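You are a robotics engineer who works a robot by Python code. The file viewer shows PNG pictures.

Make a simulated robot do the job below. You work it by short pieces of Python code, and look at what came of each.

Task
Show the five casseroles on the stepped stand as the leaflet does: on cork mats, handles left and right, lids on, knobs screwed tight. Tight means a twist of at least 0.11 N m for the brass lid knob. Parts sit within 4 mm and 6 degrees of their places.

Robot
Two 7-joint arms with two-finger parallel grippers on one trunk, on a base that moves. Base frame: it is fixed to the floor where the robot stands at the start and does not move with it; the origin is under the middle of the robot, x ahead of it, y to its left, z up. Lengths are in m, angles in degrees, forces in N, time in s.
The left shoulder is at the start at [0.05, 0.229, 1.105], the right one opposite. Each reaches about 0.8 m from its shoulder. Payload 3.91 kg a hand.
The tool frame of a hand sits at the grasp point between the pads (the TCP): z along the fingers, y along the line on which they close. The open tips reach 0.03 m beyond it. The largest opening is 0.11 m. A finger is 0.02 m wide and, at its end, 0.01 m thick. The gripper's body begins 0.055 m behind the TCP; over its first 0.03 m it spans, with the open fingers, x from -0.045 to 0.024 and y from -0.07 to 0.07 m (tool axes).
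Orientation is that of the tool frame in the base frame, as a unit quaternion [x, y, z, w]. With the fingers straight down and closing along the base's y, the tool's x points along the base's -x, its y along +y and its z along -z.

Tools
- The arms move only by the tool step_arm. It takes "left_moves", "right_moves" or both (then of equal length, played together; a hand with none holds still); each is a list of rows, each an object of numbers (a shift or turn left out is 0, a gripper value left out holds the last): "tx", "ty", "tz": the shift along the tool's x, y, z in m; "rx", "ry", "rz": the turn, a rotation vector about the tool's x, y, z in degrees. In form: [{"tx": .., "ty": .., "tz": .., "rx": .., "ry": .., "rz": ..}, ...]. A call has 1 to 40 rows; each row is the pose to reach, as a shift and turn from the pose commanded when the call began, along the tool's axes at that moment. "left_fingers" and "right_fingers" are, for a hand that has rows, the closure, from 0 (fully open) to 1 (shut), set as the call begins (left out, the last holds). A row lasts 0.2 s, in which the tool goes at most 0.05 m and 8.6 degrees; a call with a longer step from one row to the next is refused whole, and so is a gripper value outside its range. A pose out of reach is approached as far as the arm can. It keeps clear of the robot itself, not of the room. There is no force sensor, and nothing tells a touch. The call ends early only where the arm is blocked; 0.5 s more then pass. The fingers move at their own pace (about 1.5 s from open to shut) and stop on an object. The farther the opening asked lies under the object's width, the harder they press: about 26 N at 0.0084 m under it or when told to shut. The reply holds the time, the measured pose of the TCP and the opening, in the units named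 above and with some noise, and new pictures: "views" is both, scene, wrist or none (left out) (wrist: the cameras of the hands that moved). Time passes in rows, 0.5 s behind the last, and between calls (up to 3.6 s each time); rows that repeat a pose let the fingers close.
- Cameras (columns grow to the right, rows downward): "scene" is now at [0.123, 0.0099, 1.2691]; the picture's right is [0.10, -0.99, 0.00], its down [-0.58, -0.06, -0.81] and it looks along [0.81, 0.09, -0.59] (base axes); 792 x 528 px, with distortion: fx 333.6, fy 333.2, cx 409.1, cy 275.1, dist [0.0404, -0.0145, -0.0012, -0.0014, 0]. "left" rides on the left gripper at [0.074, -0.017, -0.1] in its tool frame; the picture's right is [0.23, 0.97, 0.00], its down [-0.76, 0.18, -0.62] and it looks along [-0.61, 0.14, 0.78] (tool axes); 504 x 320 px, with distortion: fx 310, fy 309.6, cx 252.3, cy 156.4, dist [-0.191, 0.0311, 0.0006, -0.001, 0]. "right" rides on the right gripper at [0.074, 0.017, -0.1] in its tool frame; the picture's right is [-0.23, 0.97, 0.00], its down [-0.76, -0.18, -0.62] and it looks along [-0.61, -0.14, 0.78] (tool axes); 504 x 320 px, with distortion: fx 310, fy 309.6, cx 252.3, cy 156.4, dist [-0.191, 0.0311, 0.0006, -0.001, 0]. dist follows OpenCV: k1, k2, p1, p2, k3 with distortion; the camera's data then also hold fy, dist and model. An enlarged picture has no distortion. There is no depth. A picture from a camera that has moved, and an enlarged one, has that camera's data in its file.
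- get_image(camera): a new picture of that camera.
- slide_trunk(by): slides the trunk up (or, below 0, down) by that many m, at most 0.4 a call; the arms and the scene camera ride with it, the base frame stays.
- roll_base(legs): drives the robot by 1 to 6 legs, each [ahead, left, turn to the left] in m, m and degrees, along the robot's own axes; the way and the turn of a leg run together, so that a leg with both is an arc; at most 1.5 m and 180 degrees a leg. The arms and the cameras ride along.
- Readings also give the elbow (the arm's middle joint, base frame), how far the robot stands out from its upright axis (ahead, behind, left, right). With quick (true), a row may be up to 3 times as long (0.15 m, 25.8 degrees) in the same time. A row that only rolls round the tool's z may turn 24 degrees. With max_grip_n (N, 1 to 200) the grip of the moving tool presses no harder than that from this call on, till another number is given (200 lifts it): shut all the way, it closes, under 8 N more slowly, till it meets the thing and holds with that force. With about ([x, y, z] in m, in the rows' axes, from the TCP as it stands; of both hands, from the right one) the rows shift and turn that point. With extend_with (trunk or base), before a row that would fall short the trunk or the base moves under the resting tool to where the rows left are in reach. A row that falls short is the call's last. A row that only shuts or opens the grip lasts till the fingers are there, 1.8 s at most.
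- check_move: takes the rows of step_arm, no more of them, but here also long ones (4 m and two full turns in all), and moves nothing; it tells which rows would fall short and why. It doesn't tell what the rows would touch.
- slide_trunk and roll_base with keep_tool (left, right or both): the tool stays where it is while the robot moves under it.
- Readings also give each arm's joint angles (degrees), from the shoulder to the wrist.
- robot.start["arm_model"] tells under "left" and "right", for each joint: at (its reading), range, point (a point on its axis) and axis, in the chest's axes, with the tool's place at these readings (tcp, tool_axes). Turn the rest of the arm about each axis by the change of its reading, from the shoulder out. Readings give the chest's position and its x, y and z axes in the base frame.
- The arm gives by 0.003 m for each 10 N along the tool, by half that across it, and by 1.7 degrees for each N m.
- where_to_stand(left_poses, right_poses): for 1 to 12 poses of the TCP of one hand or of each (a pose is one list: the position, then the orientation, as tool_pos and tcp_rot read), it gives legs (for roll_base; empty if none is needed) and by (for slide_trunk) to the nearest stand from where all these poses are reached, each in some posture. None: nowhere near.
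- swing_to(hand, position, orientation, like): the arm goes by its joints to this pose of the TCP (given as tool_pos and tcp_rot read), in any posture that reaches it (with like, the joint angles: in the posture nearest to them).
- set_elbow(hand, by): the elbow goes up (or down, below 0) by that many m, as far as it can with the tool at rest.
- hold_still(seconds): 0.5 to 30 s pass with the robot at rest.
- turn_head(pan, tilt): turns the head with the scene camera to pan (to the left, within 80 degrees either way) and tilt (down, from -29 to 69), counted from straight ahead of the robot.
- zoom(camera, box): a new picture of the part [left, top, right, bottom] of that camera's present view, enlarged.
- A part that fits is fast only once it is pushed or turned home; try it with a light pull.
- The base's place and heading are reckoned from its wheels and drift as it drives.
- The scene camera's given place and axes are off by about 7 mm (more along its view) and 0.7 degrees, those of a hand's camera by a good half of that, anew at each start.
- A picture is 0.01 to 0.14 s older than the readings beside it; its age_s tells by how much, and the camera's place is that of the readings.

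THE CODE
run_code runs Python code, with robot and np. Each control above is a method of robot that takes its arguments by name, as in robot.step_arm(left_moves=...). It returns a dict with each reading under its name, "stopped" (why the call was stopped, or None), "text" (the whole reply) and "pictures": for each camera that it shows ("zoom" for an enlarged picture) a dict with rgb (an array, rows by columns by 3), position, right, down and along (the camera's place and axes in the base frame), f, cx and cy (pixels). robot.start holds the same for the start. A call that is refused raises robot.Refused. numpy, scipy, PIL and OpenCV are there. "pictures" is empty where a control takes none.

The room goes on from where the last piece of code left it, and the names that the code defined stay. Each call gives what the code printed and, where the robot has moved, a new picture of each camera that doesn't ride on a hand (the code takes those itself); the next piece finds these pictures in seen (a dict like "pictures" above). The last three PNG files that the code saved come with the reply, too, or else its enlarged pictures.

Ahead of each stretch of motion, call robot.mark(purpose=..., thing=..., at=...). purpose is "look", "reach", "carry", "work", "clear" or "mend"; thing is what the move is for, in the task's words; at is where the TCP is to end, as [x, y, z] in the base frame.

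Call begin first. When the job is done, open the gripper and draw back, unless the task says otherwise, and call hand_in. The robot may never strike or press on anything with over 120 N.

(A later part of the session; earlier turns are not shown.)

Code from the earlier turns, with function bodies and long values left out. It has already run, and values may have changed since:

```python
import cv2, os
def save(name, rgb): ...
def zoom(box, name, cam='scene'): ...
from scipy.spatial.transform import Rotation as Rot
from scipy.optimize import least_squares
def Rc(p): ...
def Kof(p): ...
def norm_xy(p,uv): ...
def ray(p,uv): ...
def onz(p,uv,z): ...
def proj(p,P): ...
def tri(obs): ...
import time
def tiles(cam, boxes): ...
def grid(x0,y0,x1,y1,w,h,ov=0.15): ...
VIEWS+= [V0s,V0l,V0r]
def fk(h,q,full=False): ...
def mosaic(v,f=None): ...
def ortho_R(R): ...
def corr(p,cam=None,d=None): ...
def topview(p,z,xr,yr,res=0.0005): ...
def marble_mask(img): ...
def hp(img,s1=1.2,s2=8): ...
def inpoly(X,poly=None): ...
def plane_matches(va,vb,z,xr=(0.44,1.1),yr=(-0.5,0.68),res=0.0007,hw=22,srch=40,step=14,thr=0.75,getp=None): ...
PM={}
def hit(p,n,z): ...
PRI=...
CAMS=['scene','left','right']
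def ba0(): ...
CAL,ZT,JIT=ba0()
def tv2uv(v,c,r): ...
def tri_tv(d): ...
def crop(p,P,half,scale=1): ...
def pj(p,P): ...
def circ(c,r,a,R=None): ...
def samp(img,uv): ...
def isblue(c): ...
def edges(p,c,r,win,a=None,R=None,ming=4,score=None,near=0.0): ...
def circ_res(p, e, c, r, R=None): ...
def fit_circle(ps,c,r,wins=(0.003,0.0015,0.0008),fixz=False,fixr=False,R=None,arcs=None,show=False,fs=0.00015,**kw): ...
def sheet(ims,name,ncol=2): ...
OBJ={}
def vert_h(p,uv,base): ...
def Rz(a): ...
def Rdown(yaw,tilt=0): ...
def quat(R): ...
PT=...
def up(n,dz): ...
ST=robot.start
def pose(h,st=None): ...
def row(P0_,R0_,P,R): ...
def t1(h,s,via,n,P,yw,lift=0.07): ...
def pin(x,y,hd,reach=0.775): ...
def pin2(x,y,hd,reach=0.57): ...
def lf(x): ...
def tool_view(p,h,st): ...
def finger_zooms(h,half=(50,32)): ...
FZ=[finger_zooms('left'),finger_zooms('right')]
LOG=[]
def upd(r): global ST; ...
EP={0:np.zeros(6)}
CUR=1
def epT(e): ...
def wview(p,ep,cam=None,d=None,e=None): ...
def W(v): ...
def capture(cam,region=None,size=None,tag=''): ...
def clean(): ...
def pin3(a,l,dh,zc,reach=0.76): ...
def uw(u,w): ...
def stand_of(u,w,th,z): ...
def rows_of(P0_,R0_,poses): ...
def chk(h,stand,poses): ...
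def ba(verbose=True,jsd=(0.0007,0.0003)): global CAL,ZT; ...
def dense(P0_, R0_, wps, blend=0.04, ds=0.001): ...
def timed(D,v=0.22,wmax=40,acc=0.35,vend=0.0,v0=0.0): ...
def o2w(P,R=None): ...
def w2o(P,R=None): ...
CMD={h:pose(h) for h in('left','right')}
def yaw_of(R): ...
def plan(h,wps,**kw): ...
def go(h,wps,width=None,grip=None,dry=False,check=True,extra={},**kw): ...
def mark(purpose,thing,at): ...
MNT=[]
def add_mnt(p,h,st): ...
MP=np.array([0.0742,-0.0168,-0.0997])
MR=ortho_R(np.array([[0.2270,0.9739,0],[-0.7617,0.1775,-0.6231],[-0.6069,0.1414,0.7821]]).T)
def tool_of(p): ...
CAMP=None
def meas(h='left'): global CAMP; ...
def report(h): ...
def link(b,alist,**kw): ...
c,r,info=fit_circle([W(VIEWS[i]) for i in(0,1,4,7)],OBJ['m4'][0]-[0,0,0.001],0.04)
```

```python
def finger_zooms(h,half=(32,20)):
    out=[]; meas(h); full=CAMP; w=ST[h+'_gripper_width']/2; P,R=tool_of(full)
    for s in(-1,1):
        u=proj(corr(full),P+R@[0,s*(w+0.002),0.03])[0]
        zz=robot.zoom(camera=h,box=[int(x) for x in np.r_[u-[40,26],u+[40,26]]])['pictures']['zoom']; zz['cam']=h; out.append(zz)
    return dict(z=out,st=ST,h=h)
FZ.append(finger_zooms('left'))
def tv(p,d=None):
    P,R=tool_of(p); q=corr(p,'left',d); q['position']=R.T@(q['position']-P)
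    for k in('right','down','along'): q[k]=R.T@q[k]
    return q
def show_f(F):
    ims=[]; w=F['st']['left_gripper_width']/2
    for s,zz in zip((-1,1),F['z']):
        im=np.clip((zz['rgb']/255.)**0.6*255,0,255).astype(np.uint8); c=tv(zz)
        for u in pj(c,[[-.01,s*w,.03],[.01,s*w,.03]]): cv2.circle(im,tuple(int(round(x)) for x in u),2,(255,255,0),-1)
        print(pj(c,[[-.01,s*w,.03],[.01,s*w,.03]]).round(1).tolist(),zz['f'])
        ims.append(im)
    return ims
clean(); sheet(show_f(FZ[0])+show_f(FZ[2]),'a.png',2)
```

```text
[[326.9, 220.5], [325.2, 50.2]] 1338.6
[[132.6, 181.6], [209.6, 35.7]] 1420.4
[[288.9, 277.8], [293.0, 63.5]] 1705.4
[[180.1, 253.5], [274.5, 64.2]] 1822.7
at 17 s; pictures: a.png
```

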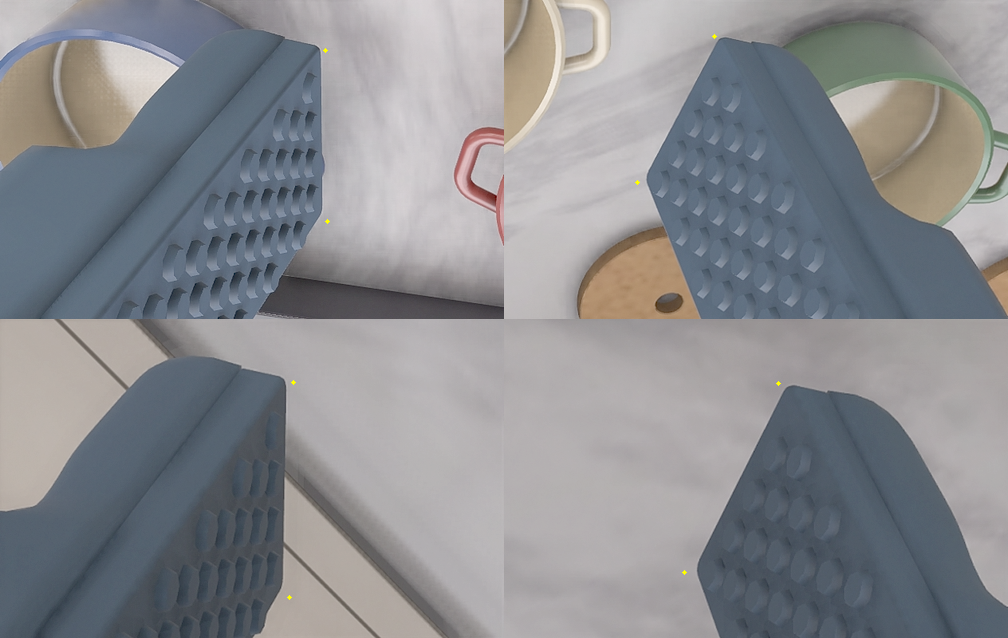

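```python
CIRC={}
def add_circ(n,c,r,vs,dz=None,rfix=None,**kw):
    ps=[W(VIEWS[i]) for i in vs]
    c,r,info=fit_circle(ps,c,r,**kw); obs={}
    for i,p in zip(vs,ps):
        e=edges(p,c,r,0.0007,a=np.linspace(0,2*np.pi,48,endpoint=False))
        if len(e)>8:
            e=e[np.abs(circ_res(p,e,c,r))<0.0005]; obs[i]=e
    CIRC[n]=dict(c=c,r=r,obs=obs,dz=dz,rfix=rfix); return c,r,info
def ba(verbose=1,jsd=(0.0006,0.0003)):
    global CAL,ZT
    idx=sorted({i for k,M in PM.items() if len(M) for i in k}|{i for C in CIRC.values() for i in C['obs']}); eps=sorted({VIEWS[i]['ep'] for i in idx}-{0}); nv=len(idx); ne=len(eps); cn=list(CIRC)
    base={i:{k:VIEWS[i]['m'][k] for k in('position','right','down','along','f','cx','cy')} for i in idx}
    def unpack(x):
        o=19+6*nv
        return {c:x[6*i:6*i+6] for i,c in enumerate(CAMS)},x[18],dict(zip(idx,x[19:o].reshape(nv,6))),{0:np.zeros(6),**dict(zip(eps,x[o:o+6*ne].reshape(-1,6)))},dict(zip(cn,x[o+6*ne:].reshape(-1,4)))
    def rob(e,n): return e*np.sqrt(np.log1p(n**2)/np.maximum(n**2,1e-12))
    def res(x,sep=False):
        cal,z,jit,ep,cs=unpack(x); P={i:wview(base[i],None,d=cal[VIEWS[i]['cam']]+jit[i],e=ep[VIEWS[i]['ep']]) for i in idx}
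        r=[]
        for (a,b),M in PM.items():
            if len(M)==0: continue
            e=(hit(P[a],M[:,:2],z)-hit(P[b],M[:,2:4],z))[:,:2]/0.0004
            if sep and verbose>1: print((a,b,len(M)),np.round(np.median(np.abs(e),0)*0.4,2),end='; ')
            r.append(rob(e,np.linalg.norm(e,axis=1,keepdims=True)).ravel()*0.6)
        for n in cn:
            C=CIRC[n]; c=cs[n]
            for i,E in C['obs'].items():
                if len(E): e=circ_res(P[i],E,c[:3],c[3])/0.0002; r.append(rob(e,np.abs(e))*0.6)
            if C['dz'] is not None: r.append([(c[2]-z-C['dz'])/0.0002])
            if C['rfix'] is not None: r.append([(c[3]-C['rfix'])/0.0002])
        for c in CAMS: r.append(cal[c]/PRI[c])
        for i in idx: r.append(jit[i]/np.r_[[jsd[0]]*3,[jsd[1]]*3])
        for k in eps: r.append(ep[k]/[0.0005,0.0005,0.03,0.03,0.03,0.0003])
        return np.concatenate(r)
    x=np.r_[np.concatenate([CAL[c] for c in CAMS]),ZT,np.concatenate([VIEWS[i].get('jit',np.zeros(6)) for i in idx]),np.concatenate([EP[k] for k in eps]),np.concatenate([np.r_[CIRC[n]['c'],CIRC[n]['r']] for n in cn]+[[]])]
    s=least_squares(res,x,x_scale=0.001,max_nfev=15)
    sd=np.sqrt(np.diag(np.linalg.pinv(s.jac.T@s.jac)))
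    CAL,ZT,jit,ep,cs=unpack(s.x); EP.update(ep)
    for i in idx: VIEWS[i]['jit']=jit[i]
    for n in cn: CIRC[n]['c']=cs[n][:3]; CIRC[n]['r']=cs[n][3]
    if verbose:
        res(s.x,True)
        for i,c in enumerate(CAMS): print(c,np.degrees(CAL[c][:3]).round(2),(CAL[c][3:]*1000).round(1),'sd',np.degrees(sd[6*i:6*i+3]).round(2),(sd[6*i+3:6*i+6]*1000).round(1))
        print('z',round(ZT,4),round(sd[18],4))
        for k in eps: print('ep',k,np.degrees(EP[k][:3]).round(3),(EP[k][3:]*1000).round(1))
        for i in idx: print(i,VIEWS[i]['cam'],VIEWS[i]['tag'],np.degrees(jit[i][:3]).round(3),(jit[i][3:]*1000).round(2))
        for n in cn: print(n,CIRC[n]['c'],round(CIRC[n]['c'][2]-ZT,4),round(CIRC[n]['r'],4))
link(8,[0,1,4,7],hw=16,step=10)
sh=OBJ['m4'][0]-[0.7968,0.4124,0.8101]
print(add_circ('m4',OBJ['m4'][0],0.04,[0,1,4,7,8],dz=0.008))
print(add_circ('m2',OBJ['m2'][0]+sh,0.04,[0,1,7,8],dz=0.008))
print(add_circ('m3',OBJ['m3'][0]+sh,0.04,[0,1,7],dz=0.008))
print(add_circ('m1',OBJ['m1'][0]+sh,0.04,[0,1,3],dz=0.008))
print(add_circ('m5',[0.990,-0.362,0.808],0.04,[0,4,5,6],dz=0.008,wins=(0.005,0.002,0.0008)))
for n,vs in [('Lblack',[0,1,3]),('Lred',[0,1,3,4]),('Lblue',[0,1,2,3,4]),('Lgreen',[0,1,3,4]),('Lcream',[0,1,2,3,4])]:
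    print(add_circ(n,OBJ[n][0]+[0.002,0.001,-0.002],OBJ[n][1],vs))
t0=time.time(); ba(2); print(time.time()-t0); print(np.mean(MNT,0))
```

```text
(array([0.7989, 0.4156, 0.8078]), np.float64(0.039910139621864495), [(118, 101), (94, 69), (120, 106), (94, 71), (100, 50)])
(array([0.6699, 0.5655, 0.8077]), np.float64(0.0399168662655952), [(120, 114), (120, 110), (117, 94), (94, 64)])
(array([0.7706, 0.5852, 0.8077]), np.float64(0.03991982581761483), [(120, 114), (71, 67), (105, 94)])
(array([0.5357, 0.5637, 0.8078]), np.float64(0.03985353116100309), [(119, 102), (120, 108), (120, 102)])
(array([ 0.9916, -0.3612,  0.8078]), np.float64(0.03986735992229618), [(92, 88), (88, 83), (91, 50), (118, 86)])
(array([0.5372, 0.4289, 0.8107]), np.float64(0.05834295426975658), [(119, 114), (117, 107), (120, 116)])
(array([0.5501, 0.2632, 0.8105]), np.float64(0.04240321686129186), [(120, 120), (120, 119), (120, 120), (76, 70)])
(array([0.5574, 0.1386, 0.8104]), np.float64(0.05039153743439933), [(120, 120), (104, 100), (120, 120), (120, 120), (114, 111)])
(array([0.573 , 0.0236, 0.8104]), np.float64(0.0463993951199501), [(119, 118), (110, 104), (119, 119), (115, 108)])
(array([ 0.5751, -0.1156,  0.8105]), np.float64(0.054420345844865985), [(120, 120), (94, 94), (120, 120), (120, 120), (111, 109)])
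(0, 1, 214) [0.21 0.16]; (0, 2, 135) [0.16 0.14]; (0, 3, 378) [0.11 0.08]; (1, 2, 82) [0.32 0.1 ]; (1, 3, 211) [0.19 0.12]; (2, 3, 136) [0.22 0.12]; (0, 4, 235) [0.16 0.1 ]; (3, 4, 195) [0.16 0.1 ]; (1, 4, 207) [0.12 0.09]; (2, 4, 118) [0.15 0.11]; (0, 5, 23) [0.19 0.1 ]; (4, 5, 37) [0.14 0.05]; (6, 5, 48) [0.11 0.08]; (0, 6, 83) [0.14 0.08]; (4, 6, 112) [0.11 0.08]; (2, 6, 78) [0.17 0.11]; (0, 7, 33) [0.19 0.14]; (1, 7, 120) [0.08 0.11]; (4, 7, 91) [0.09 0.1 ]; (0, 8, 39) [0.14 0.17]; (1, 8, 2) [0.97 0.79]; (4, 8, 67) [0.17 0.14]; (7, 8, 11) [0.43 0.35]; scene [ 0.36 -0.16 -0.6 ] [-10.9  -6.7  -2.5] sd [0.03 0.05 0.06] [0.6 0.6 0.7]
left [ 0.34  0.37 -0.24] [2.2 0.8 0.2] sd [0.04 0.05 0.06] [0.7 0.6 0.8]
right [-0.39 -0.46 -0.44] [-0.3  1.1 -8.3] sd [0.04 0.06 0.06] [0.8 0.8 0.8]
z 0.799 0.001
ep 1 [-0.008 -0.01  -0.269] [-2.9 -2.6  0. ]
0 scene start [ 0.002  0.004 -0.01 ] [-0.04  0.14 -0.2 ]
1 left start [ 0.011 -0.02   0.024] [-0.28  0.01 -0.02]
2 right start [-0.001  0.025 -0.009] [ 0.31  0.07 -0.01]
3 scene down [ 0.001 -0.009 -0.007] [ 0.03 -0.03  0.11]
4 scene A0 [-0.001  0.004  0.014] [-0.05 -0.15  0.09]
5 left A0 [-0.037  0.025  0.002] [0.18 0.19 0.17]
6 right A0 [-0.005 -0.031  0.002] [-0.32 -0.06 -0.04]
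7 left A1 [0.044 0.017 0.017] [ 0.31 -0.28  0.07]
8 left A2 [-0.014 -0.016 -0.047] [-0.18  0.1  -0.21]
m4 [0.7992 0.4168 0.8068] 0.0078 0.0399
m2 [0.6696 0.5667 0.8069] 0.0079 0.0399
m3 [0.7703 0.5864 0.8069] 0.0079 0.0399
m1 [0.5354 0.5648 0.8069] 0.0079 0.0399
m5 [ 0.993  -0.3608  0.8069] 0.0079 0.0399
Lblack [0.5371 0.43   0.8097] 0.0106 0.0585
Lred [0.5502 0.2641 0.8095] 0.0105 0.0424
Lblue [0.5576 0.1392 0.8095] 0.0105 0.0504
Lgreen [0.5734 0.0241 0.8095] 0.0105 0.0464
Lcream [ 0.5756 -0.1153  0.8095] 0.0105 0.0545
30.84417963027954
[ 0.0732 -0.0169 -0.0996  0.2269  0.9739  0.0002 -0.7615  0.1775 -0.6235 -0.6072  0.1413  0.7819]
at 17 s; pictures: none, as the robot has not moved
```

```python
from scipy.spatial import ConvexHull
def hull_of(p,c,prof):
    a=np.linspace(0,2*np.pi,40,endpoint=False)
    u=np.vstack([pj(p,circ(np.add(c,[0,0,z]),r,a)) for r,z in prof]); return u[ConvexHull(u).vertices]
def centroid(poly):
    m=cv2.moments(poly.astype(np.float32)); return np.array([m['m10'],m['m01']])/m['m00'],m['m00']
PEGP=[(0.005,0),(0.005,0.005),(0.004,0.006)]
def brass_blob(q,u0):
    f=cv2.GaussianBlur(q['rgb'],(0,0),1.0).astype(np.float32)
    ch=(f[...,0]-f[...,2])/(f[...,0]+f[...,2]+20); bg=np.median(ch)
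    m=((ch>bg+0.11)|(f[...,0]>200)).astype(np.uint8); m=cv2.morphologyEx(m,cv2.MORPH_CLOSE,np.ones((9,9),np.uint8))
    cs=cv2.findContours(m,cv2.RETR_EXTERNAL,cv2.CHAIN_APPROX_NONE)[0]
    if not cs: return None
    return cv2.convexHull(max(cs,key=cv2.contourArea))[:,0].astype(float)
def fit_peg(ps,c,fixz=False):
    c=np.array(c,float); Q=[crop(p,c+[0,0,0.003],0.014,0.7) for p in ps]; B=[brass_blob(q,None) for q in Q]
    def f(x):
        cc=np.r_[x,c[2]] if fixz else x
        return np.concatenate([(centroid(hull_of(q,cc,PEGP))[0]-centroid(b)[0])*0.028/182 for q,b in zip(Q,B)])
    s=least_squares(f,c[:2] if fixz else c,x_scale=0.001); c=np.r_[s.x,c[2]] if fixz else s.x; ims=[]
    for q,b in zip(Q,B):
        im=np.clip((q['rgb']/255.)**0.6*255,0,255).astype(np.uint8); cv2.polylines(im,[np.round(hull_of(q,c,PEGP)*16).astype(np.int32)],True,(0,255,0),1,cv2.LINE_AA,4); ims.append(im)
    return c,s.fun*1000,np.hstack(ims)
PEG={}; ims=[]
for n,vs in [('B1',[0,4,5]),('B2',[0,4,5]),('B3',[0,4,5,6]),('F1',[0,1,4,5,6,7]),('F2',[0,4,5,6])]:
    c,e,im=fit_peg([W(VIEWS[i]) for i in vs],np.add(PT[n],[0.004,0.002,-0.034])); PEG[n]=c; print(n,c,round(c[2]-ZT,4),e.round(2)); ims.append(im)
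clean(); sheet(ims,'a.png',1)
```

```text
B1 [0.9751 0.1138 0.8896] 0.0906 [-0.16 -0.07 -0.   -0.01 -0.16 -0.03]
B2 [ 0.985  -0.0511  0.8895] 0.0905 [ 0.01  0.02  0.04 -0.01  0.05 -0.01]
Traceback (most recent call last):
  File "code38", line 26, in <module>
    c,e,im=fit_peg([W(VIEWS[i]) for i in vs],np.add(PT[n],[0.004,0.002,-0.034])); PEG[n]=c; print(n,c,round(c[2]-ZT,4),e.round(2)); ims.append(im)
           ~~~~~~~^^^^^^^^^^^^^^^^^^^^^^^^^^^^^^^^^^^^^^^^^^^^^^^^^^^^^^^^^^^^^^
  File "code38", line 20, in fit_peg
    s=least_squares(f,c[:2] if fixz else c,x_scale=0.001); c=np.r_[s.x,c[2]] if fixz else s.x; ims=[]
  File "code38", line 19, in f
    return np.concatenate([(centroid(hull_of(q,cc,PEGP))[0]-centroid(b)[0])*0.028/182 for q,b in zip(Q,B)])
                                                            ~~~~~~~~^^^
  File "code38", line 6, in centroid
    m=cv2.moments(poly.astype(np.float32)); return np.array([m['m10'],m['m01']])/m['m00'],m['m00']
                  ^^^^^^^^^^^
AttributeError: 'NoneType' object has no attribute 'astype'
at 17 s; pictures: none, as the robot has not moved
```

```python
PEG={}; ims=[]
for n,vs in [('B1',[0,4,5]),('B2',[0,4,5]),('B3',[0,4,5]),('F1',[0,1,4,5,6,7]),('F2',[0,4,5,6])]:
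    c,e,im=fit_peg([W(VIEWS[i]) for i in vs],np.add(PT[n],[0.004,0.002,-0.034])); PEG[n]=c; print(n,c,round(c[2]-ZT,4),e.round(2)); ims.append(im)
clean(); sheet(ims,'a.png',1)
d=PEG['B3']-PEG['B1']; print(np.degrees(np.arctan2(d[0],-d[1])),np.linalg.norm(d)); d=PEG['F2']-PEG['F1']; print(np.degrees(np.arctan2(d[0],-d[1])),np.linalg.norm(d))
c=CIRC['m4']['c']; print(fit_circle([W(VIEWS[8])],c,0.006,fixz=True,wins=(0.0015,0.0007)))
```

```text
B1 [0.9751 0.1138 0.8896] 0.0906 [-0.16 -0.07 -0.   -0.01 -0.16 -0.03]
B2 [ 0.985  -0.0511  0.8895] 0.0905 [ 0.01  0.02  0.04 -0.01  0.05 -0.01]
B3 [ 0.9949 -0.216   0.8894] 0.0904 [ 0.06  0.03  0.04 -0.03  0.1  -0.02]
F1 [0.84   0.0257 0.8296] 0.0305 [-0.13 -0.09  0.13  0.07 -0.09 -0.1   0.15  0.12 -0.37 -0.27 -0.21 -0.02]
F2 [ 0.85   -0.1442  0.8297] 0.0307 [ 0.   -0.22  0.02 -0.17  0.27 -0.01 -0.4  -0.23]
3.4323119573370184 0.33046719557535326
3.371915608970057 0.170214120557584
(array([0.7989, 0.4169, 0.8068]), np.float64(0.006288223132492135), [(120, 120)])
at 17 s; pictures: a.png
```

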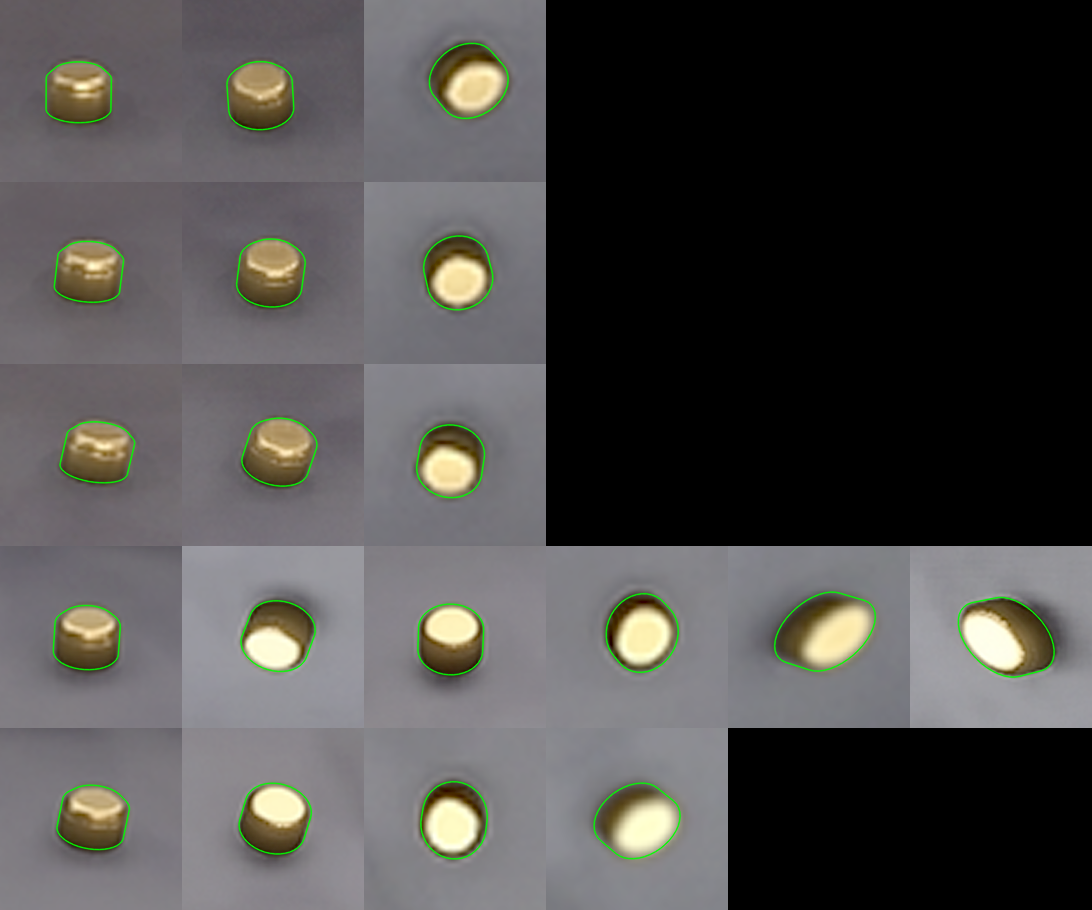

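```python
def fix(h='left'):
    CMD[h]=meas(h)
def grip(width=0.0,n=None,h='left'):
    a={h+'_moves':[dict(tx=0.0)],h+'_fingers':float(np.clip(1-width/0.11,0,1))}
    if n is not None: a['max_grip_n']=n
    r=upd(robot.step_arm(**a)); report(h); return r
def here(h='left'): return o2w(*meas(h))
def Wn(p,cam=None): return wview(p,CUR,cam or p['cam'])
def zoom_at(P,half,cam='left'):
    full=robot.get_image(camera=cam)['pictures'][cam]; w=Wn(full,cam); u=proj(w,P)[0]; H,Wd=full['rgb'].shape[:2]
    h=half*w['f']/((np.asarray(P)-w['position'])@w['along']); hx=h*Wd/H
    box=[int(max(0,u[0]-hx)),int(max(0,u[1]-h)),int(min(Wd,u[0]+hx+1)),int(min(H,u[1]+h+1))]
    z=robot.zoom(camera=cam,box=box)['pictures']['zoom']; z['cam']=cam; return Wn(z)
def snap(cam='left',region=None,size=None):
    v=capture(cam,region,size or (168,107)); return W(v)
fix()
c=CIRC['m4']['c']
go('left',[([c[0],c[1],ZT+0.0318],Rdown(45))],v=0.12,acc=0.25)
mark('work','cork mat',[c[0],c[1],ZT+0.0318])
grip(0.0)
p=snap(); cc,r,info,im=fit_circle([p],c,0.0399,fixr=True,show=2); P,R=here(); print(cc,info,'in hand',R.T@(cc-P))
clean(); save('a.png',p['rgb'][::2,::2]); save('b.png',im)
```

```text
t 18.2 world [0.8001 0.4157 0.8369] yaw 44.83 meas-cmd mm [ 0.9 -1.1  6.1] deg [ 0.86  0.46 -0.17] w 0.0981 
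   q [88.8, 85.2, -131.7, 77.3, -79.5, 49.0, -120.6] elbow [0.58, 0.4484, 1.2237] chest z 1.2374 
t 19.7 world [0.7986 0.4144 0.8383] yaw 44.75 meas-cmd mm [-0.5 -2.4  7.5] deg [ 0.14 -0.38 -0.25] w 0.0 
   q [88.7, 85.9, -131.4, 77.8, -79.4, 48.3, -121.0] elbow [0.5777, 0.4545, 1.2245] chest z 1.2355 
[0.7773 0.3183 0.9379] [(3, 3)] in hand [ 0.0822 -0.0535 -0.1   ]
at 20 s; pictures: scene, a.png, b.png
```

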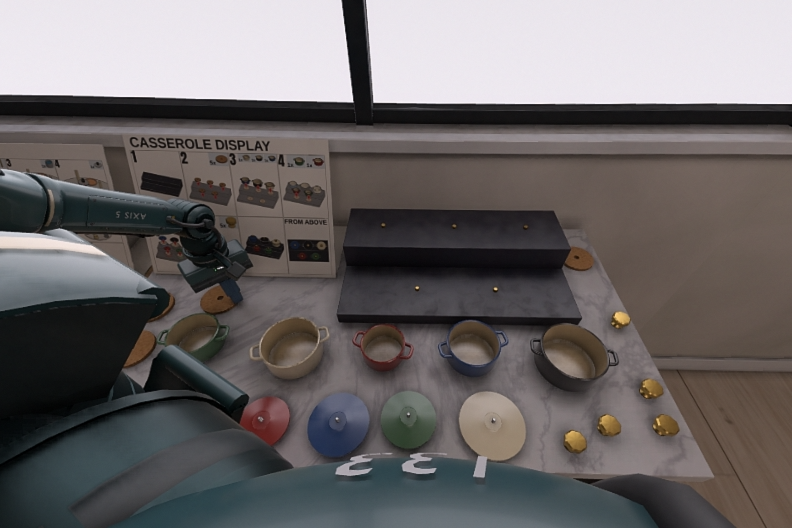

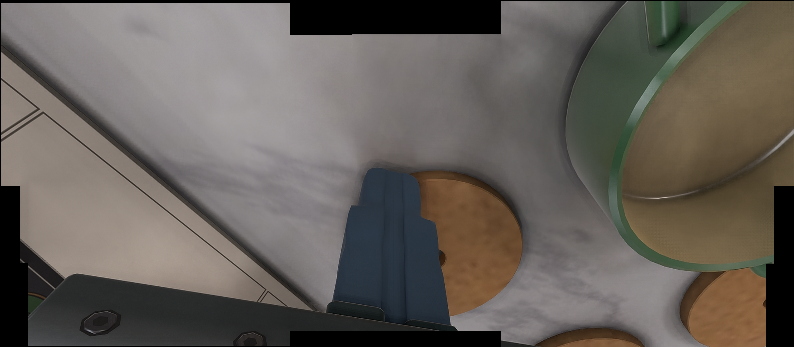

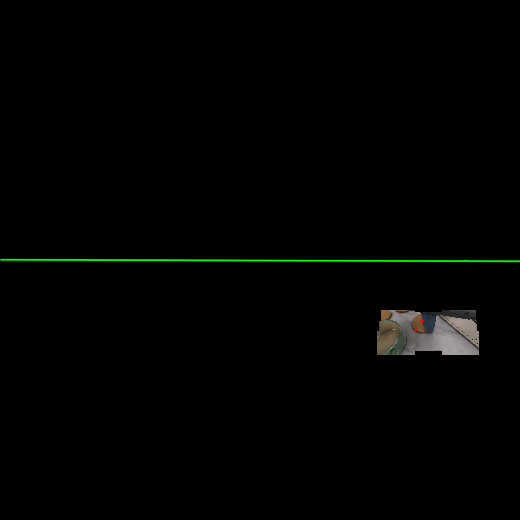

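```python
ps=W(capture('scene',region=(130,220,330,380),size=(120,80)))
P,R=here(); print('tool',P)
Hh,Ww=p['rgb'].shape[:2]
m=onz(p,(2*436,2*257),0.8069); print('mat guess',m)
cm,r,info,im1=fit_circle([p,ps],m,0.0399,fixr=True,show=2,wins=(0.005,0.002,0.0008)); print('mat',cm,info,'in tool',R.T@(cm-P))
for nm,pp in (('before',[W(VIEWS[7]),W(VIEWS[8])]),('now',[p,ps])):
    cg,r,info,im2=fit_circle(pp,[0.690,0.441,0.842],0.046,show=2); print(nm,'green pot',cg,r,info,'in tool',R.T@(cg-P))
clean(); save('a.png',im1); save('b.png',im2); save('c.png',ps['rgb'])
```

```text
tool [0.7986 0.4144 0.8383]
mat guess [0.7978 0.4542 0.8069]
mat [0.8001 0.4528 0.8087] [(76, 37), (76, 44)] in tool [-0.0279  0.0263  0.0297]
before green pot [0.6898 0.4416 0.8418] 0.046028678392512484 [(114, 99), (70, 19)] in tool [ 0.0581  0.0959 -0.0042]
now green pot [0.6887 0.4401 0.8435] 0.04582276270168891 [(48, 19), (99, 94)] in tool [ 0.0599  0.0956 -0.0059]
at 20 s; pictures: a.png, b.png, c.png
```

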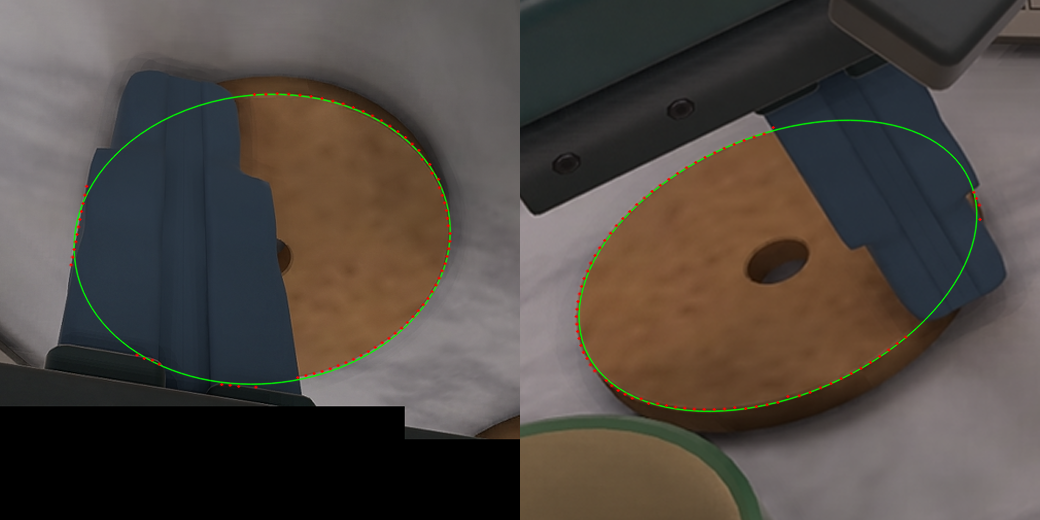

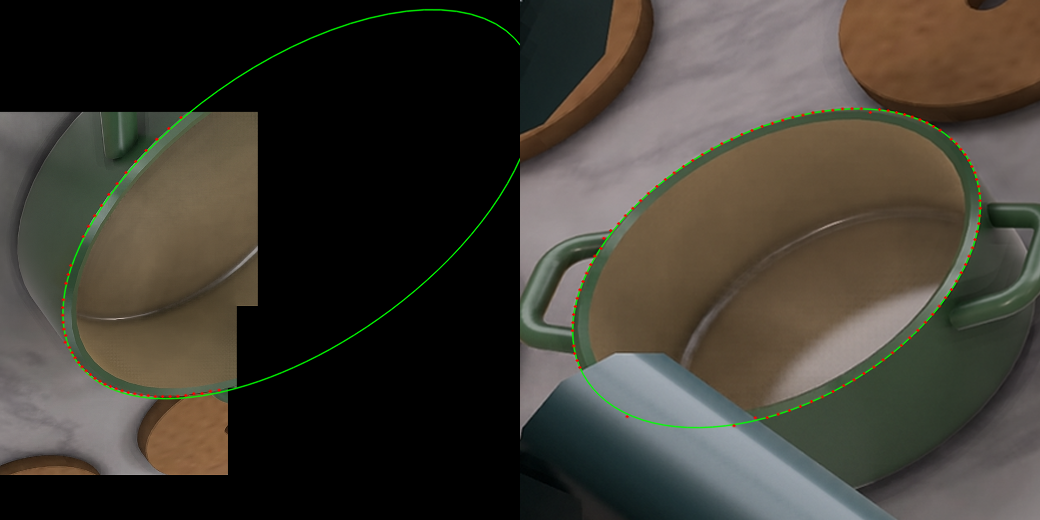

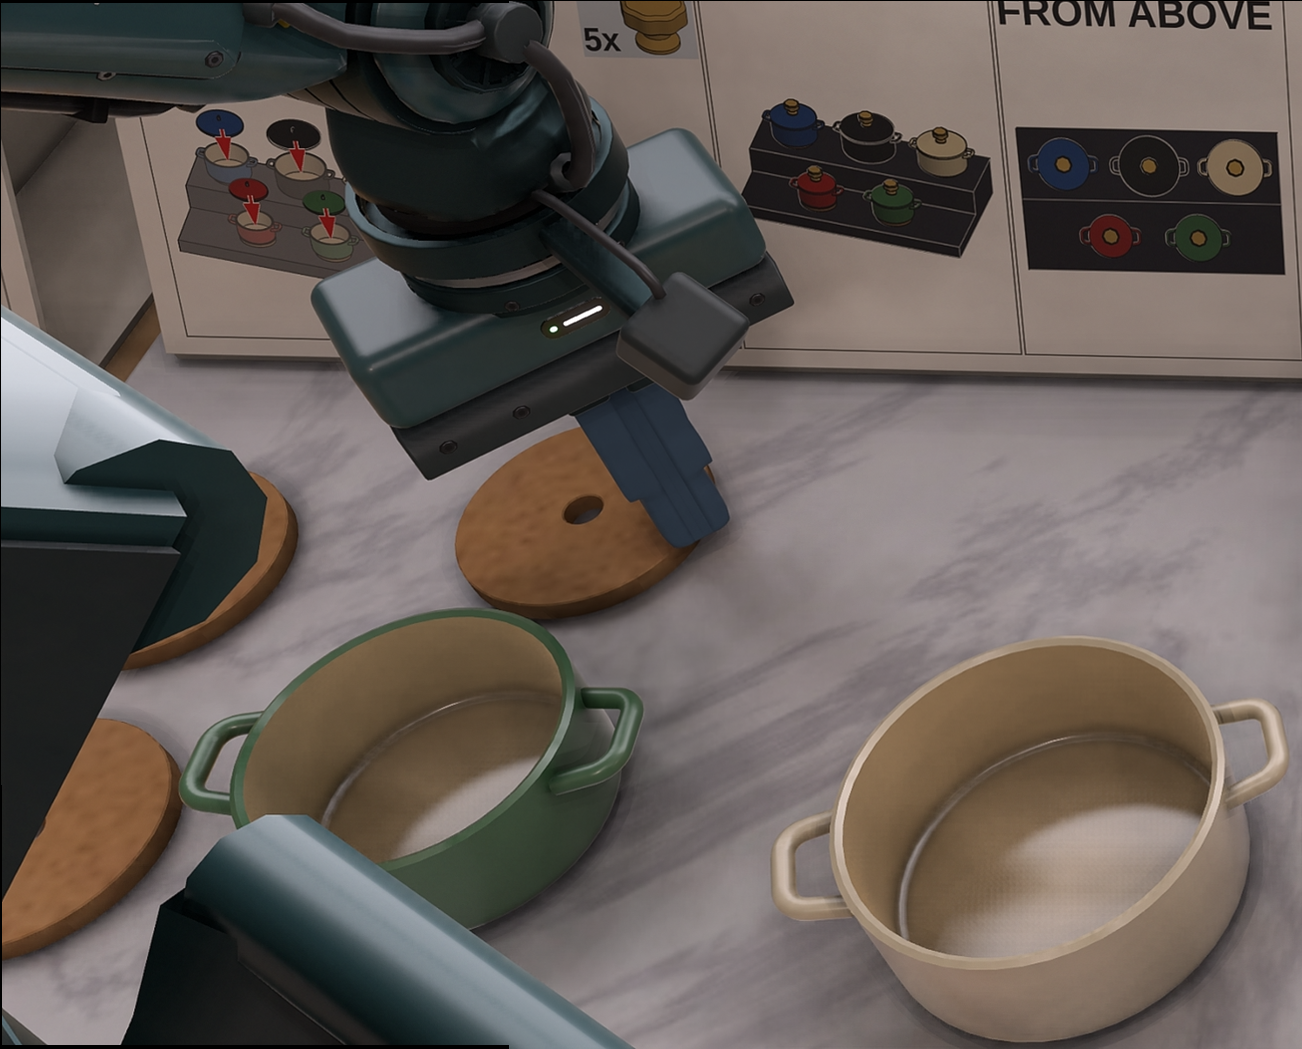

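```python
for l in LOG[-3:]: print(l['text'],'\n')
sv=CMD['left']; CMD['left']=tool_of(VIEWS[8]['full'])
rows,end=plan('left',[([c[0],c[1],ZT+0.0318],Rdown(45))],v=0.12,acc=0.25); CMD['left']=sv
for r_ in rows: print({k:round(x,4) for k,x in r_.items()})
clean()
```

```text
t: 16.6
left_tool_pos: [0.7995, 0.4187, 0.8992]
left_tcp_rot: [-0.384, 0.923, -0.001, 0.001]
left_gripper_width: 0.098
left_joint angles: [98.2, 94.3, -125.3, 84.5, -87.9, 62.9, -119.1]
left_elbow: [0.5344, 0.4716, 1.224]
right_tool_pos: [0.502, -0.3322, 1.3002]
right_tcp_rot: [0.224, 0.975, 0.0, 0.0]
right_gripper_width: 0.1099
right_joint angles: [119.4, 46.5, -77.9, 104.5, -59.4, 115.4, -112.7]
right_elbow: [0.291, -0.4965, 1.3507]
left joints allow a turn about the tool's z of: [50.0, -290.0]
trunk travel left (down, up): [-0.458, 0.045]
robot x, y, heading: [0.2584, 0.011, -25.8]
stands out: [0.41, 0.295, 0.654, 0.507]
chest position: [0.2604, 0.0092, 1.2366]
chest axes: [[0.8993, -0.4373, 0.0], [0.4373, 0.8993, 0.0001], [0.0, -0.0001, 1.0]]
head pan, tilt: [29.9, 48.0] 

t: 18.2
left_tool_pos: [0.7998, 0.4181, 0.8372]
left_tcp_rot: [-0.384, 0.923, 0.008, 0.0]
left_gripper_width: 0.0981
left_joint angles: [88.8, 85.2, -131.7, 77.3, -79.5, 49.0, -120.6]
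left_elbow: [0.58, 0.4484, 1.2237]
right_tool_pos: [0.5014, -0.3329, 1.2998]
right_tcp_rot: [0.224, 0.975, 0.001, 0.001]
right_gripper_width: 0.1099
right_joint angles: [119.4, 46.5, -77.9, 104.6, -59.4, 115.3, -112.6]
right_elbow: [0.2898, -0.4972, 1.3528]
left joints allow a turn about the tool's z of: [50.0, -290.0]
trunk travel left (down, up): [-0.458, 0.045]
robot x, y, heading: [0.2584, 0.011, -25.8]
stands out: [0.409, 0.295, 0.652, 0.508]
chest position: [0.2613, 0.0055, 1.2374]
chest axes: [[0.8993, -0.4373, 0.0005], [0.4373, 0.8993, 0.0013], [-0.001, -0.0009, 1.0]]
head pan, tilt: [29.9, 48.0] 

t: 19.7
left_tool_pos: [0.7999, 0.418, 0.8381]
left_tcp_rot: [-0.383, 0.924, 0.001, 0.004]
left_gripper_width: 0.0
left_joint angles: [88.7, 85.9, -131.4, 77.8, -79.4, 48.3, -121.0]
left_elbow: [0.5777, 0.4545, 1.2245]
right_tool_pos: [0.5001, -0.3331, 1.3008]
right_tcp_rot: [0.225, 0.974, 0.001, 0.002]
right_gripper_width: 0.1099
right_joint angles: [119.4, 46.5, -77.9, 104.5, -59.4, 115.4, -112.7]
right_elbow: [0.2898, -0.4972, 1.3528]
left joints allow a turn about the tool's z of: [50.0, -290.0]
trunk travel left (down, up): [-0.457, 0.046]
robot x, y, heading: [0.2585, 0.0109, -25.8]
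stands out: [0.409, 0.295, 0.651, 0.508]
chest position: [0.2598, 0.0067, 1.2355]
chest axes: [[0.8992, -0.4375, 0.001], [0.4375, 0.8992, 0.0016], [-0.0016, -0.001, 1.0]]
head pan, tilt: [29.9, 48.0] 

{'tx': 0.0001, 'ty': 0.0001, 'tz': 0.0038, 'rx': -0.0047, 'ry': 0.0016, 'rz': -0.0043}
{'tx': 0.0004, 'ty': 0.0003, 'tz': 0.0151, 'rx': -0.0186, 'ry': 0.0065, 'rz': -0.0173}
{'tx': 0.0008, 'ty': 0.0006, 'tz': 0.0338, 'rx': -0.0415, 'ry': 0.0146, 'rz': -0.0387}
{'tx': 0.0013, 'ty': 0.0009, 'tz': 0.0525, 'rx': -0.0645, 'ry': 0.0227, 'rz': -0.0601}
{'tx': 0.0015, 'ty': 0.0011, 'tz': 0.0638, 'rx': -0.0784, 'ry': 0.0276, 'rz': -0.0731}
{'tx': 0.0016, 'ty': 0.0011, 'tz': 0.0676, 'rx': -0.0831, 'ry': 0.0293, 'rz': -0.0775}
at 20 s; pictures: none, as the robot has not moved
```

```python
mark('mend','cork mat',[0.80,0.435,0.865])
Pc,Rc_=o2w(*CMD['left'])
go('left',[(Pc+[0,0,0.02],Rdown(45),0.01),([0.80,0.43,0.865],Rdown(45))],v=0.12)
p=snap(); ps=W(capture('scene',region=(130,220,330,380),size=(120,80)))
cm,r,info,im1=fit_circle([p,ps],[0.801,0.454,0.8069],0.0399,fixr=True,show=2,wins=(0.005,0.002,0.0008)); print('mat',cm,info)
cg,r,info,im2=fit_circle([p,ps],[0.690,0.441,0.842],0.046,show=2); print('green pot',cg,r,info)
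clean(); save('a.png',im1)
```

```text
t 21.0 world [0.8015 0.4292 0.8663] yaw 44.86 meas-cmd mm [ 1.5 -0.8  1.3] deg [ 0.08 -0.14 -0.14] w 0.0 
   q [91.9, 90.6, -127.4, 79.4, -82.7, 55.0, -122.4] elbow [0.5552, 0.4657, 1.2238] chest z 1.2366 
mat [0.8017 0.4557 0.8058] [(85, 45), (106, 94)]
green pot [0.6902 0.442  0.841 ] 0.04604172200211485 [(54, 38), (90, 84)]
at 21 s; pictures: scene, a.png
```

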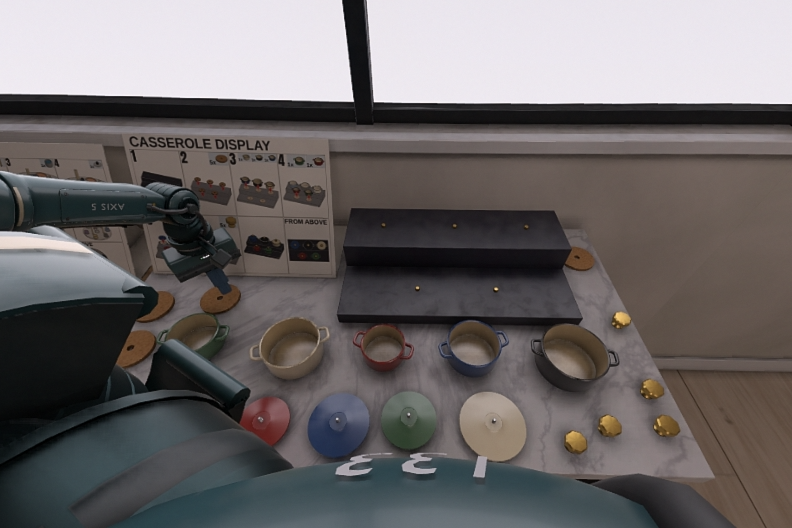

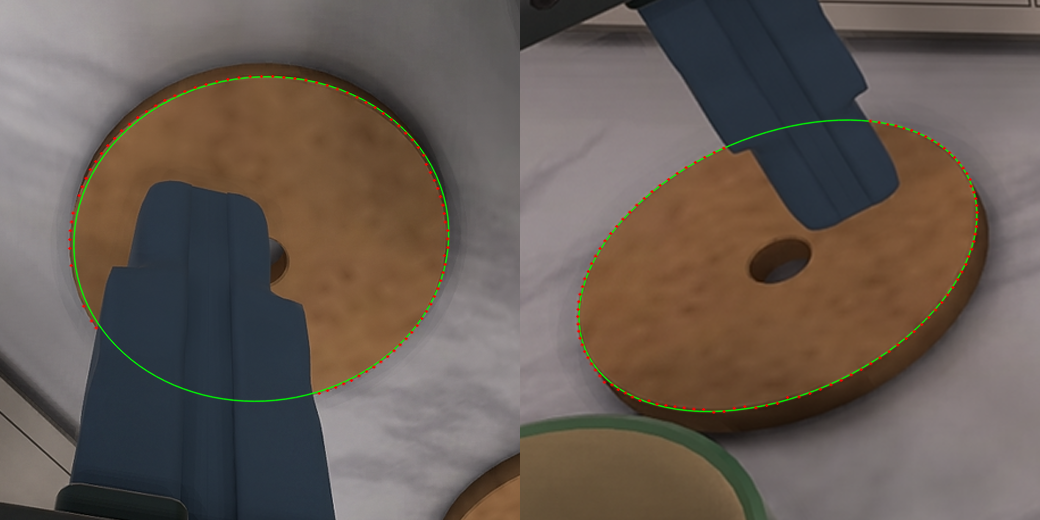

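```python
def mat_in_hand(c0,show=True,wins=(0.004,0.0015,0.0007)):
    p=snap(); P,R=here()
    cc,r,info,im=fit_circle([p],c0,0.0399,fixr=True,show=2,wins=wins)
    ch,rh,info2=fit_circle([p],cc,0.0063,fixz=True,wins=(0.0015,0.0007))
    print('mat',cc,info,'in tool mm',(R.T@(cc-P)*1000).round(1),'hole',(R.T@(ch-P)*1000).round(1),round(rh,4),info2)
    clean(); save('a.png',p['rgb'][::2,::2]); save('b.png',im)
    return p,cc,R.T@(ch-P)
mark('reach','cork mat',[cm[0],cm[1],ZT+0.032])
go('left',[([cm[0],cm[1],0.866],Rdown(45),0.012),([cm[0],cm[1],ZT+0.032],Rdown(45))],width=0.102,v=0.045,acc=0.2)
p,cc,inh=mat_in_hand([cm[0],cm[1],0.8069])
```

```text
t 23.0 world [0.803  0.4556 0.8316] yaw 45.18 meas-cmd mm [ 1.2 -0.   0.6] deg [ 0.   -0.09  0.18] w 0.1019 
   q [84.8, 85.5, -130.7, 70.2, -71.2, 47.2, -131.2] elbow [0.5753, 0.4514, 1.2184] chest z 1.2366 
mat [0.8022 0.4555 0.8071] [(120, 104)] in tool mm [ 0.7  0.4 24.5] hole [ 0.8  0.4 24.5] 0.0062 [(120, 120)]
at 23 s; pictures: scene, a.png, b.png
```

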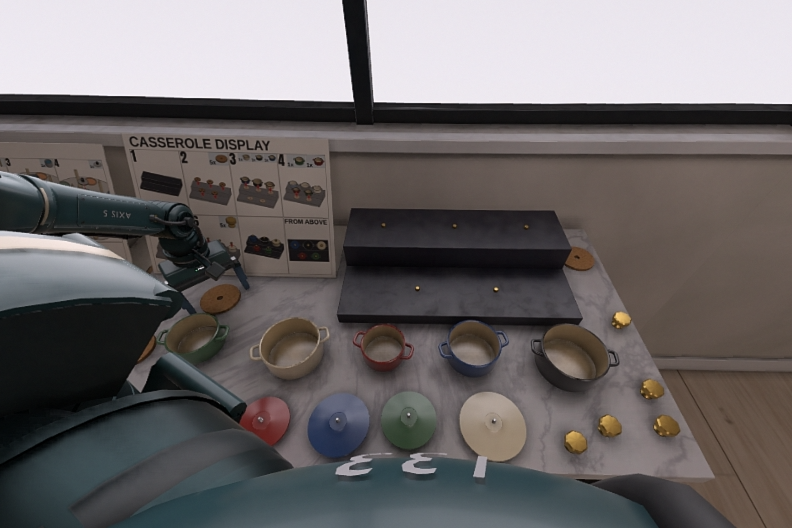

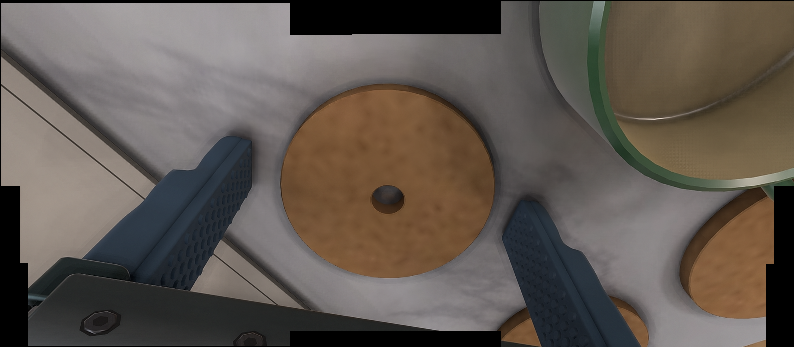

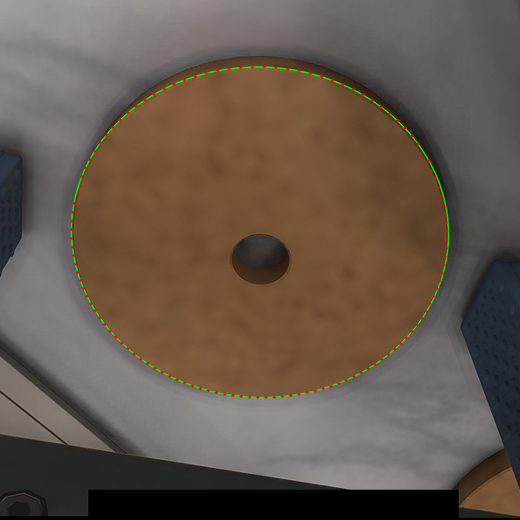

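```python
grip(0.0)
p,cc,inh=mat_in_hand(cc)
assert 0.074<ST['left_gripper_width']<0.082
def carry_mat(n,yaw,via,inh):
    pg=PEG[n]; R=Rdown(yaw); T=pg+[0,0,0.008+0.011]-R@inh
    mark('carry','cork mat',T-[0,0,0.011])
    P,R0_=o2w(*CMD['left'])
    go('left',[(P+[0,0,0.07],R0_,0.04)]+via+[(T+[0,0,0.04],R,0.035),(T,R)])
    return T
carry_mat('F2',35,[([0.815,0.15,0.91],Rdown(40),0.1)],inh)
P,R=here(); p,cc,inh=mat_in_hand(P+R@inh)
z=zoom_at(cc,0.014); im=z['rgb'].copy()
cv2.polylines(im,[np.round(hull_of(z,PEG['F2'],PEGP)*16).astype(np.int32)],True,(0,255,0),1,cv2.LINE_AA,4); save('c.png',im)
```

```text
t 24.2 world [0.8031 0.4557 0.8314] yaw 45.19 meas-cmd mm [1.3 0.  0.4] deg [ 0.   -0.09  0.19] w 0.0787 
   q [84.7, 85.5, -130.7, 70.2, -71.2, 47.1, -131.2] elbow [0.5753, 0.4514, 1.2184] chest z 1.2366 
mat [0.8023 0.4555 0.8071] [(120, 105)] in tool mm [ 0.7  0.5 24.3] hole [ 0.8  0.5 24.3] 0.0062 [(120, 120)]
t 28.9 world [ 0.8524 -0.1442  0.8732] yaw 35.20 meas-cmd mm [ 1.4 -0.1  0.1] deg [0.11 0.01 0.2 ] w 0.0787 
   q [78.4, 9.2, -106.9, 41.5, -83.6, 69.1, -85.8] elbow [0.6902, 0.0876, 1.1682] chest z 1.237 
mat [ 0.8514 -0.1441  0.8488] [(119, 110)] in tool mm [ 0.7  0.6 24.4] hole [ 0.7  0.5 24.4] 0.0062 [(120, 120)]
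at 29 s; pictures: scene, a.png, b.png, c.png
```

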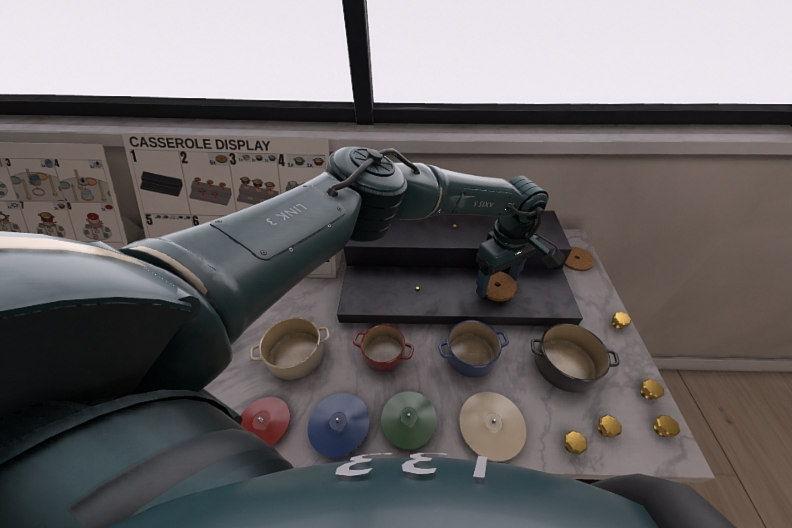

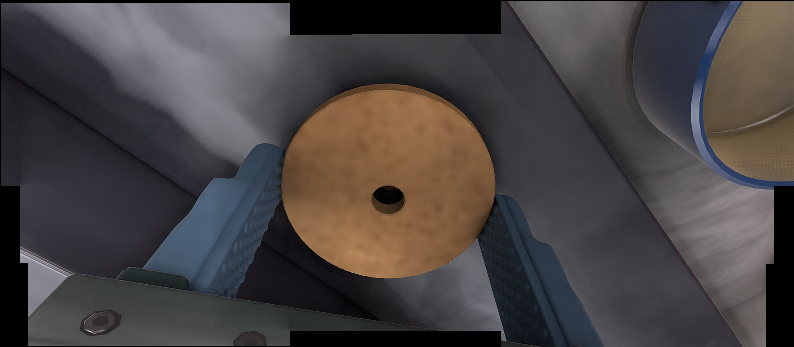

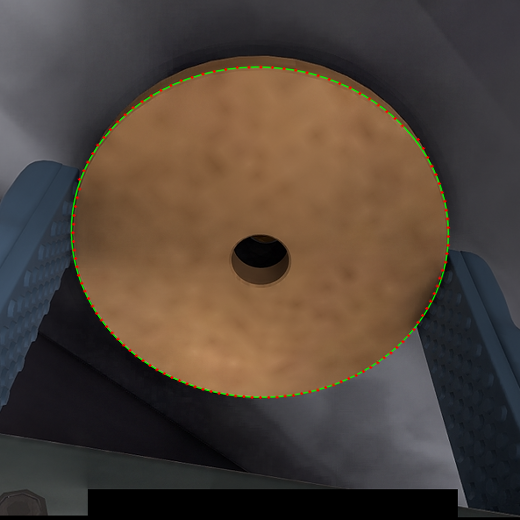

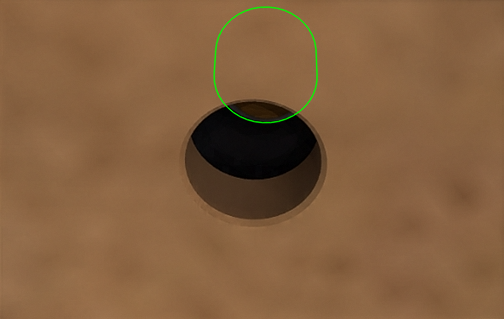

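```python
ZS={'F':ZT+0.030,'B':ZT+0.090}
def peg_view(n,cc):
    z=zoom_at(cc,0.010); im=np.clip((z['rgb']/255.)**0.45*255,0,255).astype(np.uint8); a=np.linspace(0,6.283,24)
    for u in np.vstack([pj(z,circ(PEG[n]+[0,0,0.006],0.004,a)),pj(z,circ(PEG[n]+[0,0,0.005],0.005,a))]): cv2.circle(im,(int(round(u[0])),int(round(u[1]))),1,(0,255,0),-1)
    save('c.png',im); return z
def shift(d,R=None,**kw):
    P,R0_=o2w(*CMD['left']); return go('left',[(P+d,R0_ if R is None else R)],**kw)
def set_mat(n,cc,adj=(0,0)):
    d=PEG[n]-cc; d[2]=ZS[n[0]]+0.008-0.0005-cc[2]; d[:2]+=adj
    P,R=o2w(*CMD['left'])
    go('left',[(P+[d[0],d[1],-0.002],R,0.002),(P+d,R)],v=0.03,acc=0.1)
    P,R=here(); p,cc,i2=mat_in_hand(P+R@inh); print('top above step',round(cc[2]-ZS[n[0]],4),'off peg',((cc-PEG[n])[:2]*1000).round(1)); peg_view(n,cc); return cc
cc=set_mat('F2',cc)
```

```text
t 30.0 world [ 0.8506 -0.1447  0.8633] yaw 35.18 meas-cmd mm [ 1.  -0.5  2.5] deg [ 0.07 -0.11  0.18] w 0.0787 
   q [77.1, 8.4, -107.1, 39.8, -83.8, 68.1, -86.5] elbow [0.6901, 0.0862, 1.1607] chest z 1.237 
mat [ 0.8497 -0.1446  0.839 ] [(120, 109)] in tool mm [ 0.7  0.6 24.3] hole [ 0.8  0.5 24.3] 0.0062 [(120, 120)]
top above step 0.01 off peg [-0.3 -0.4]
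at 30 s; pictures: scene, a.png, b.png, c.png
```

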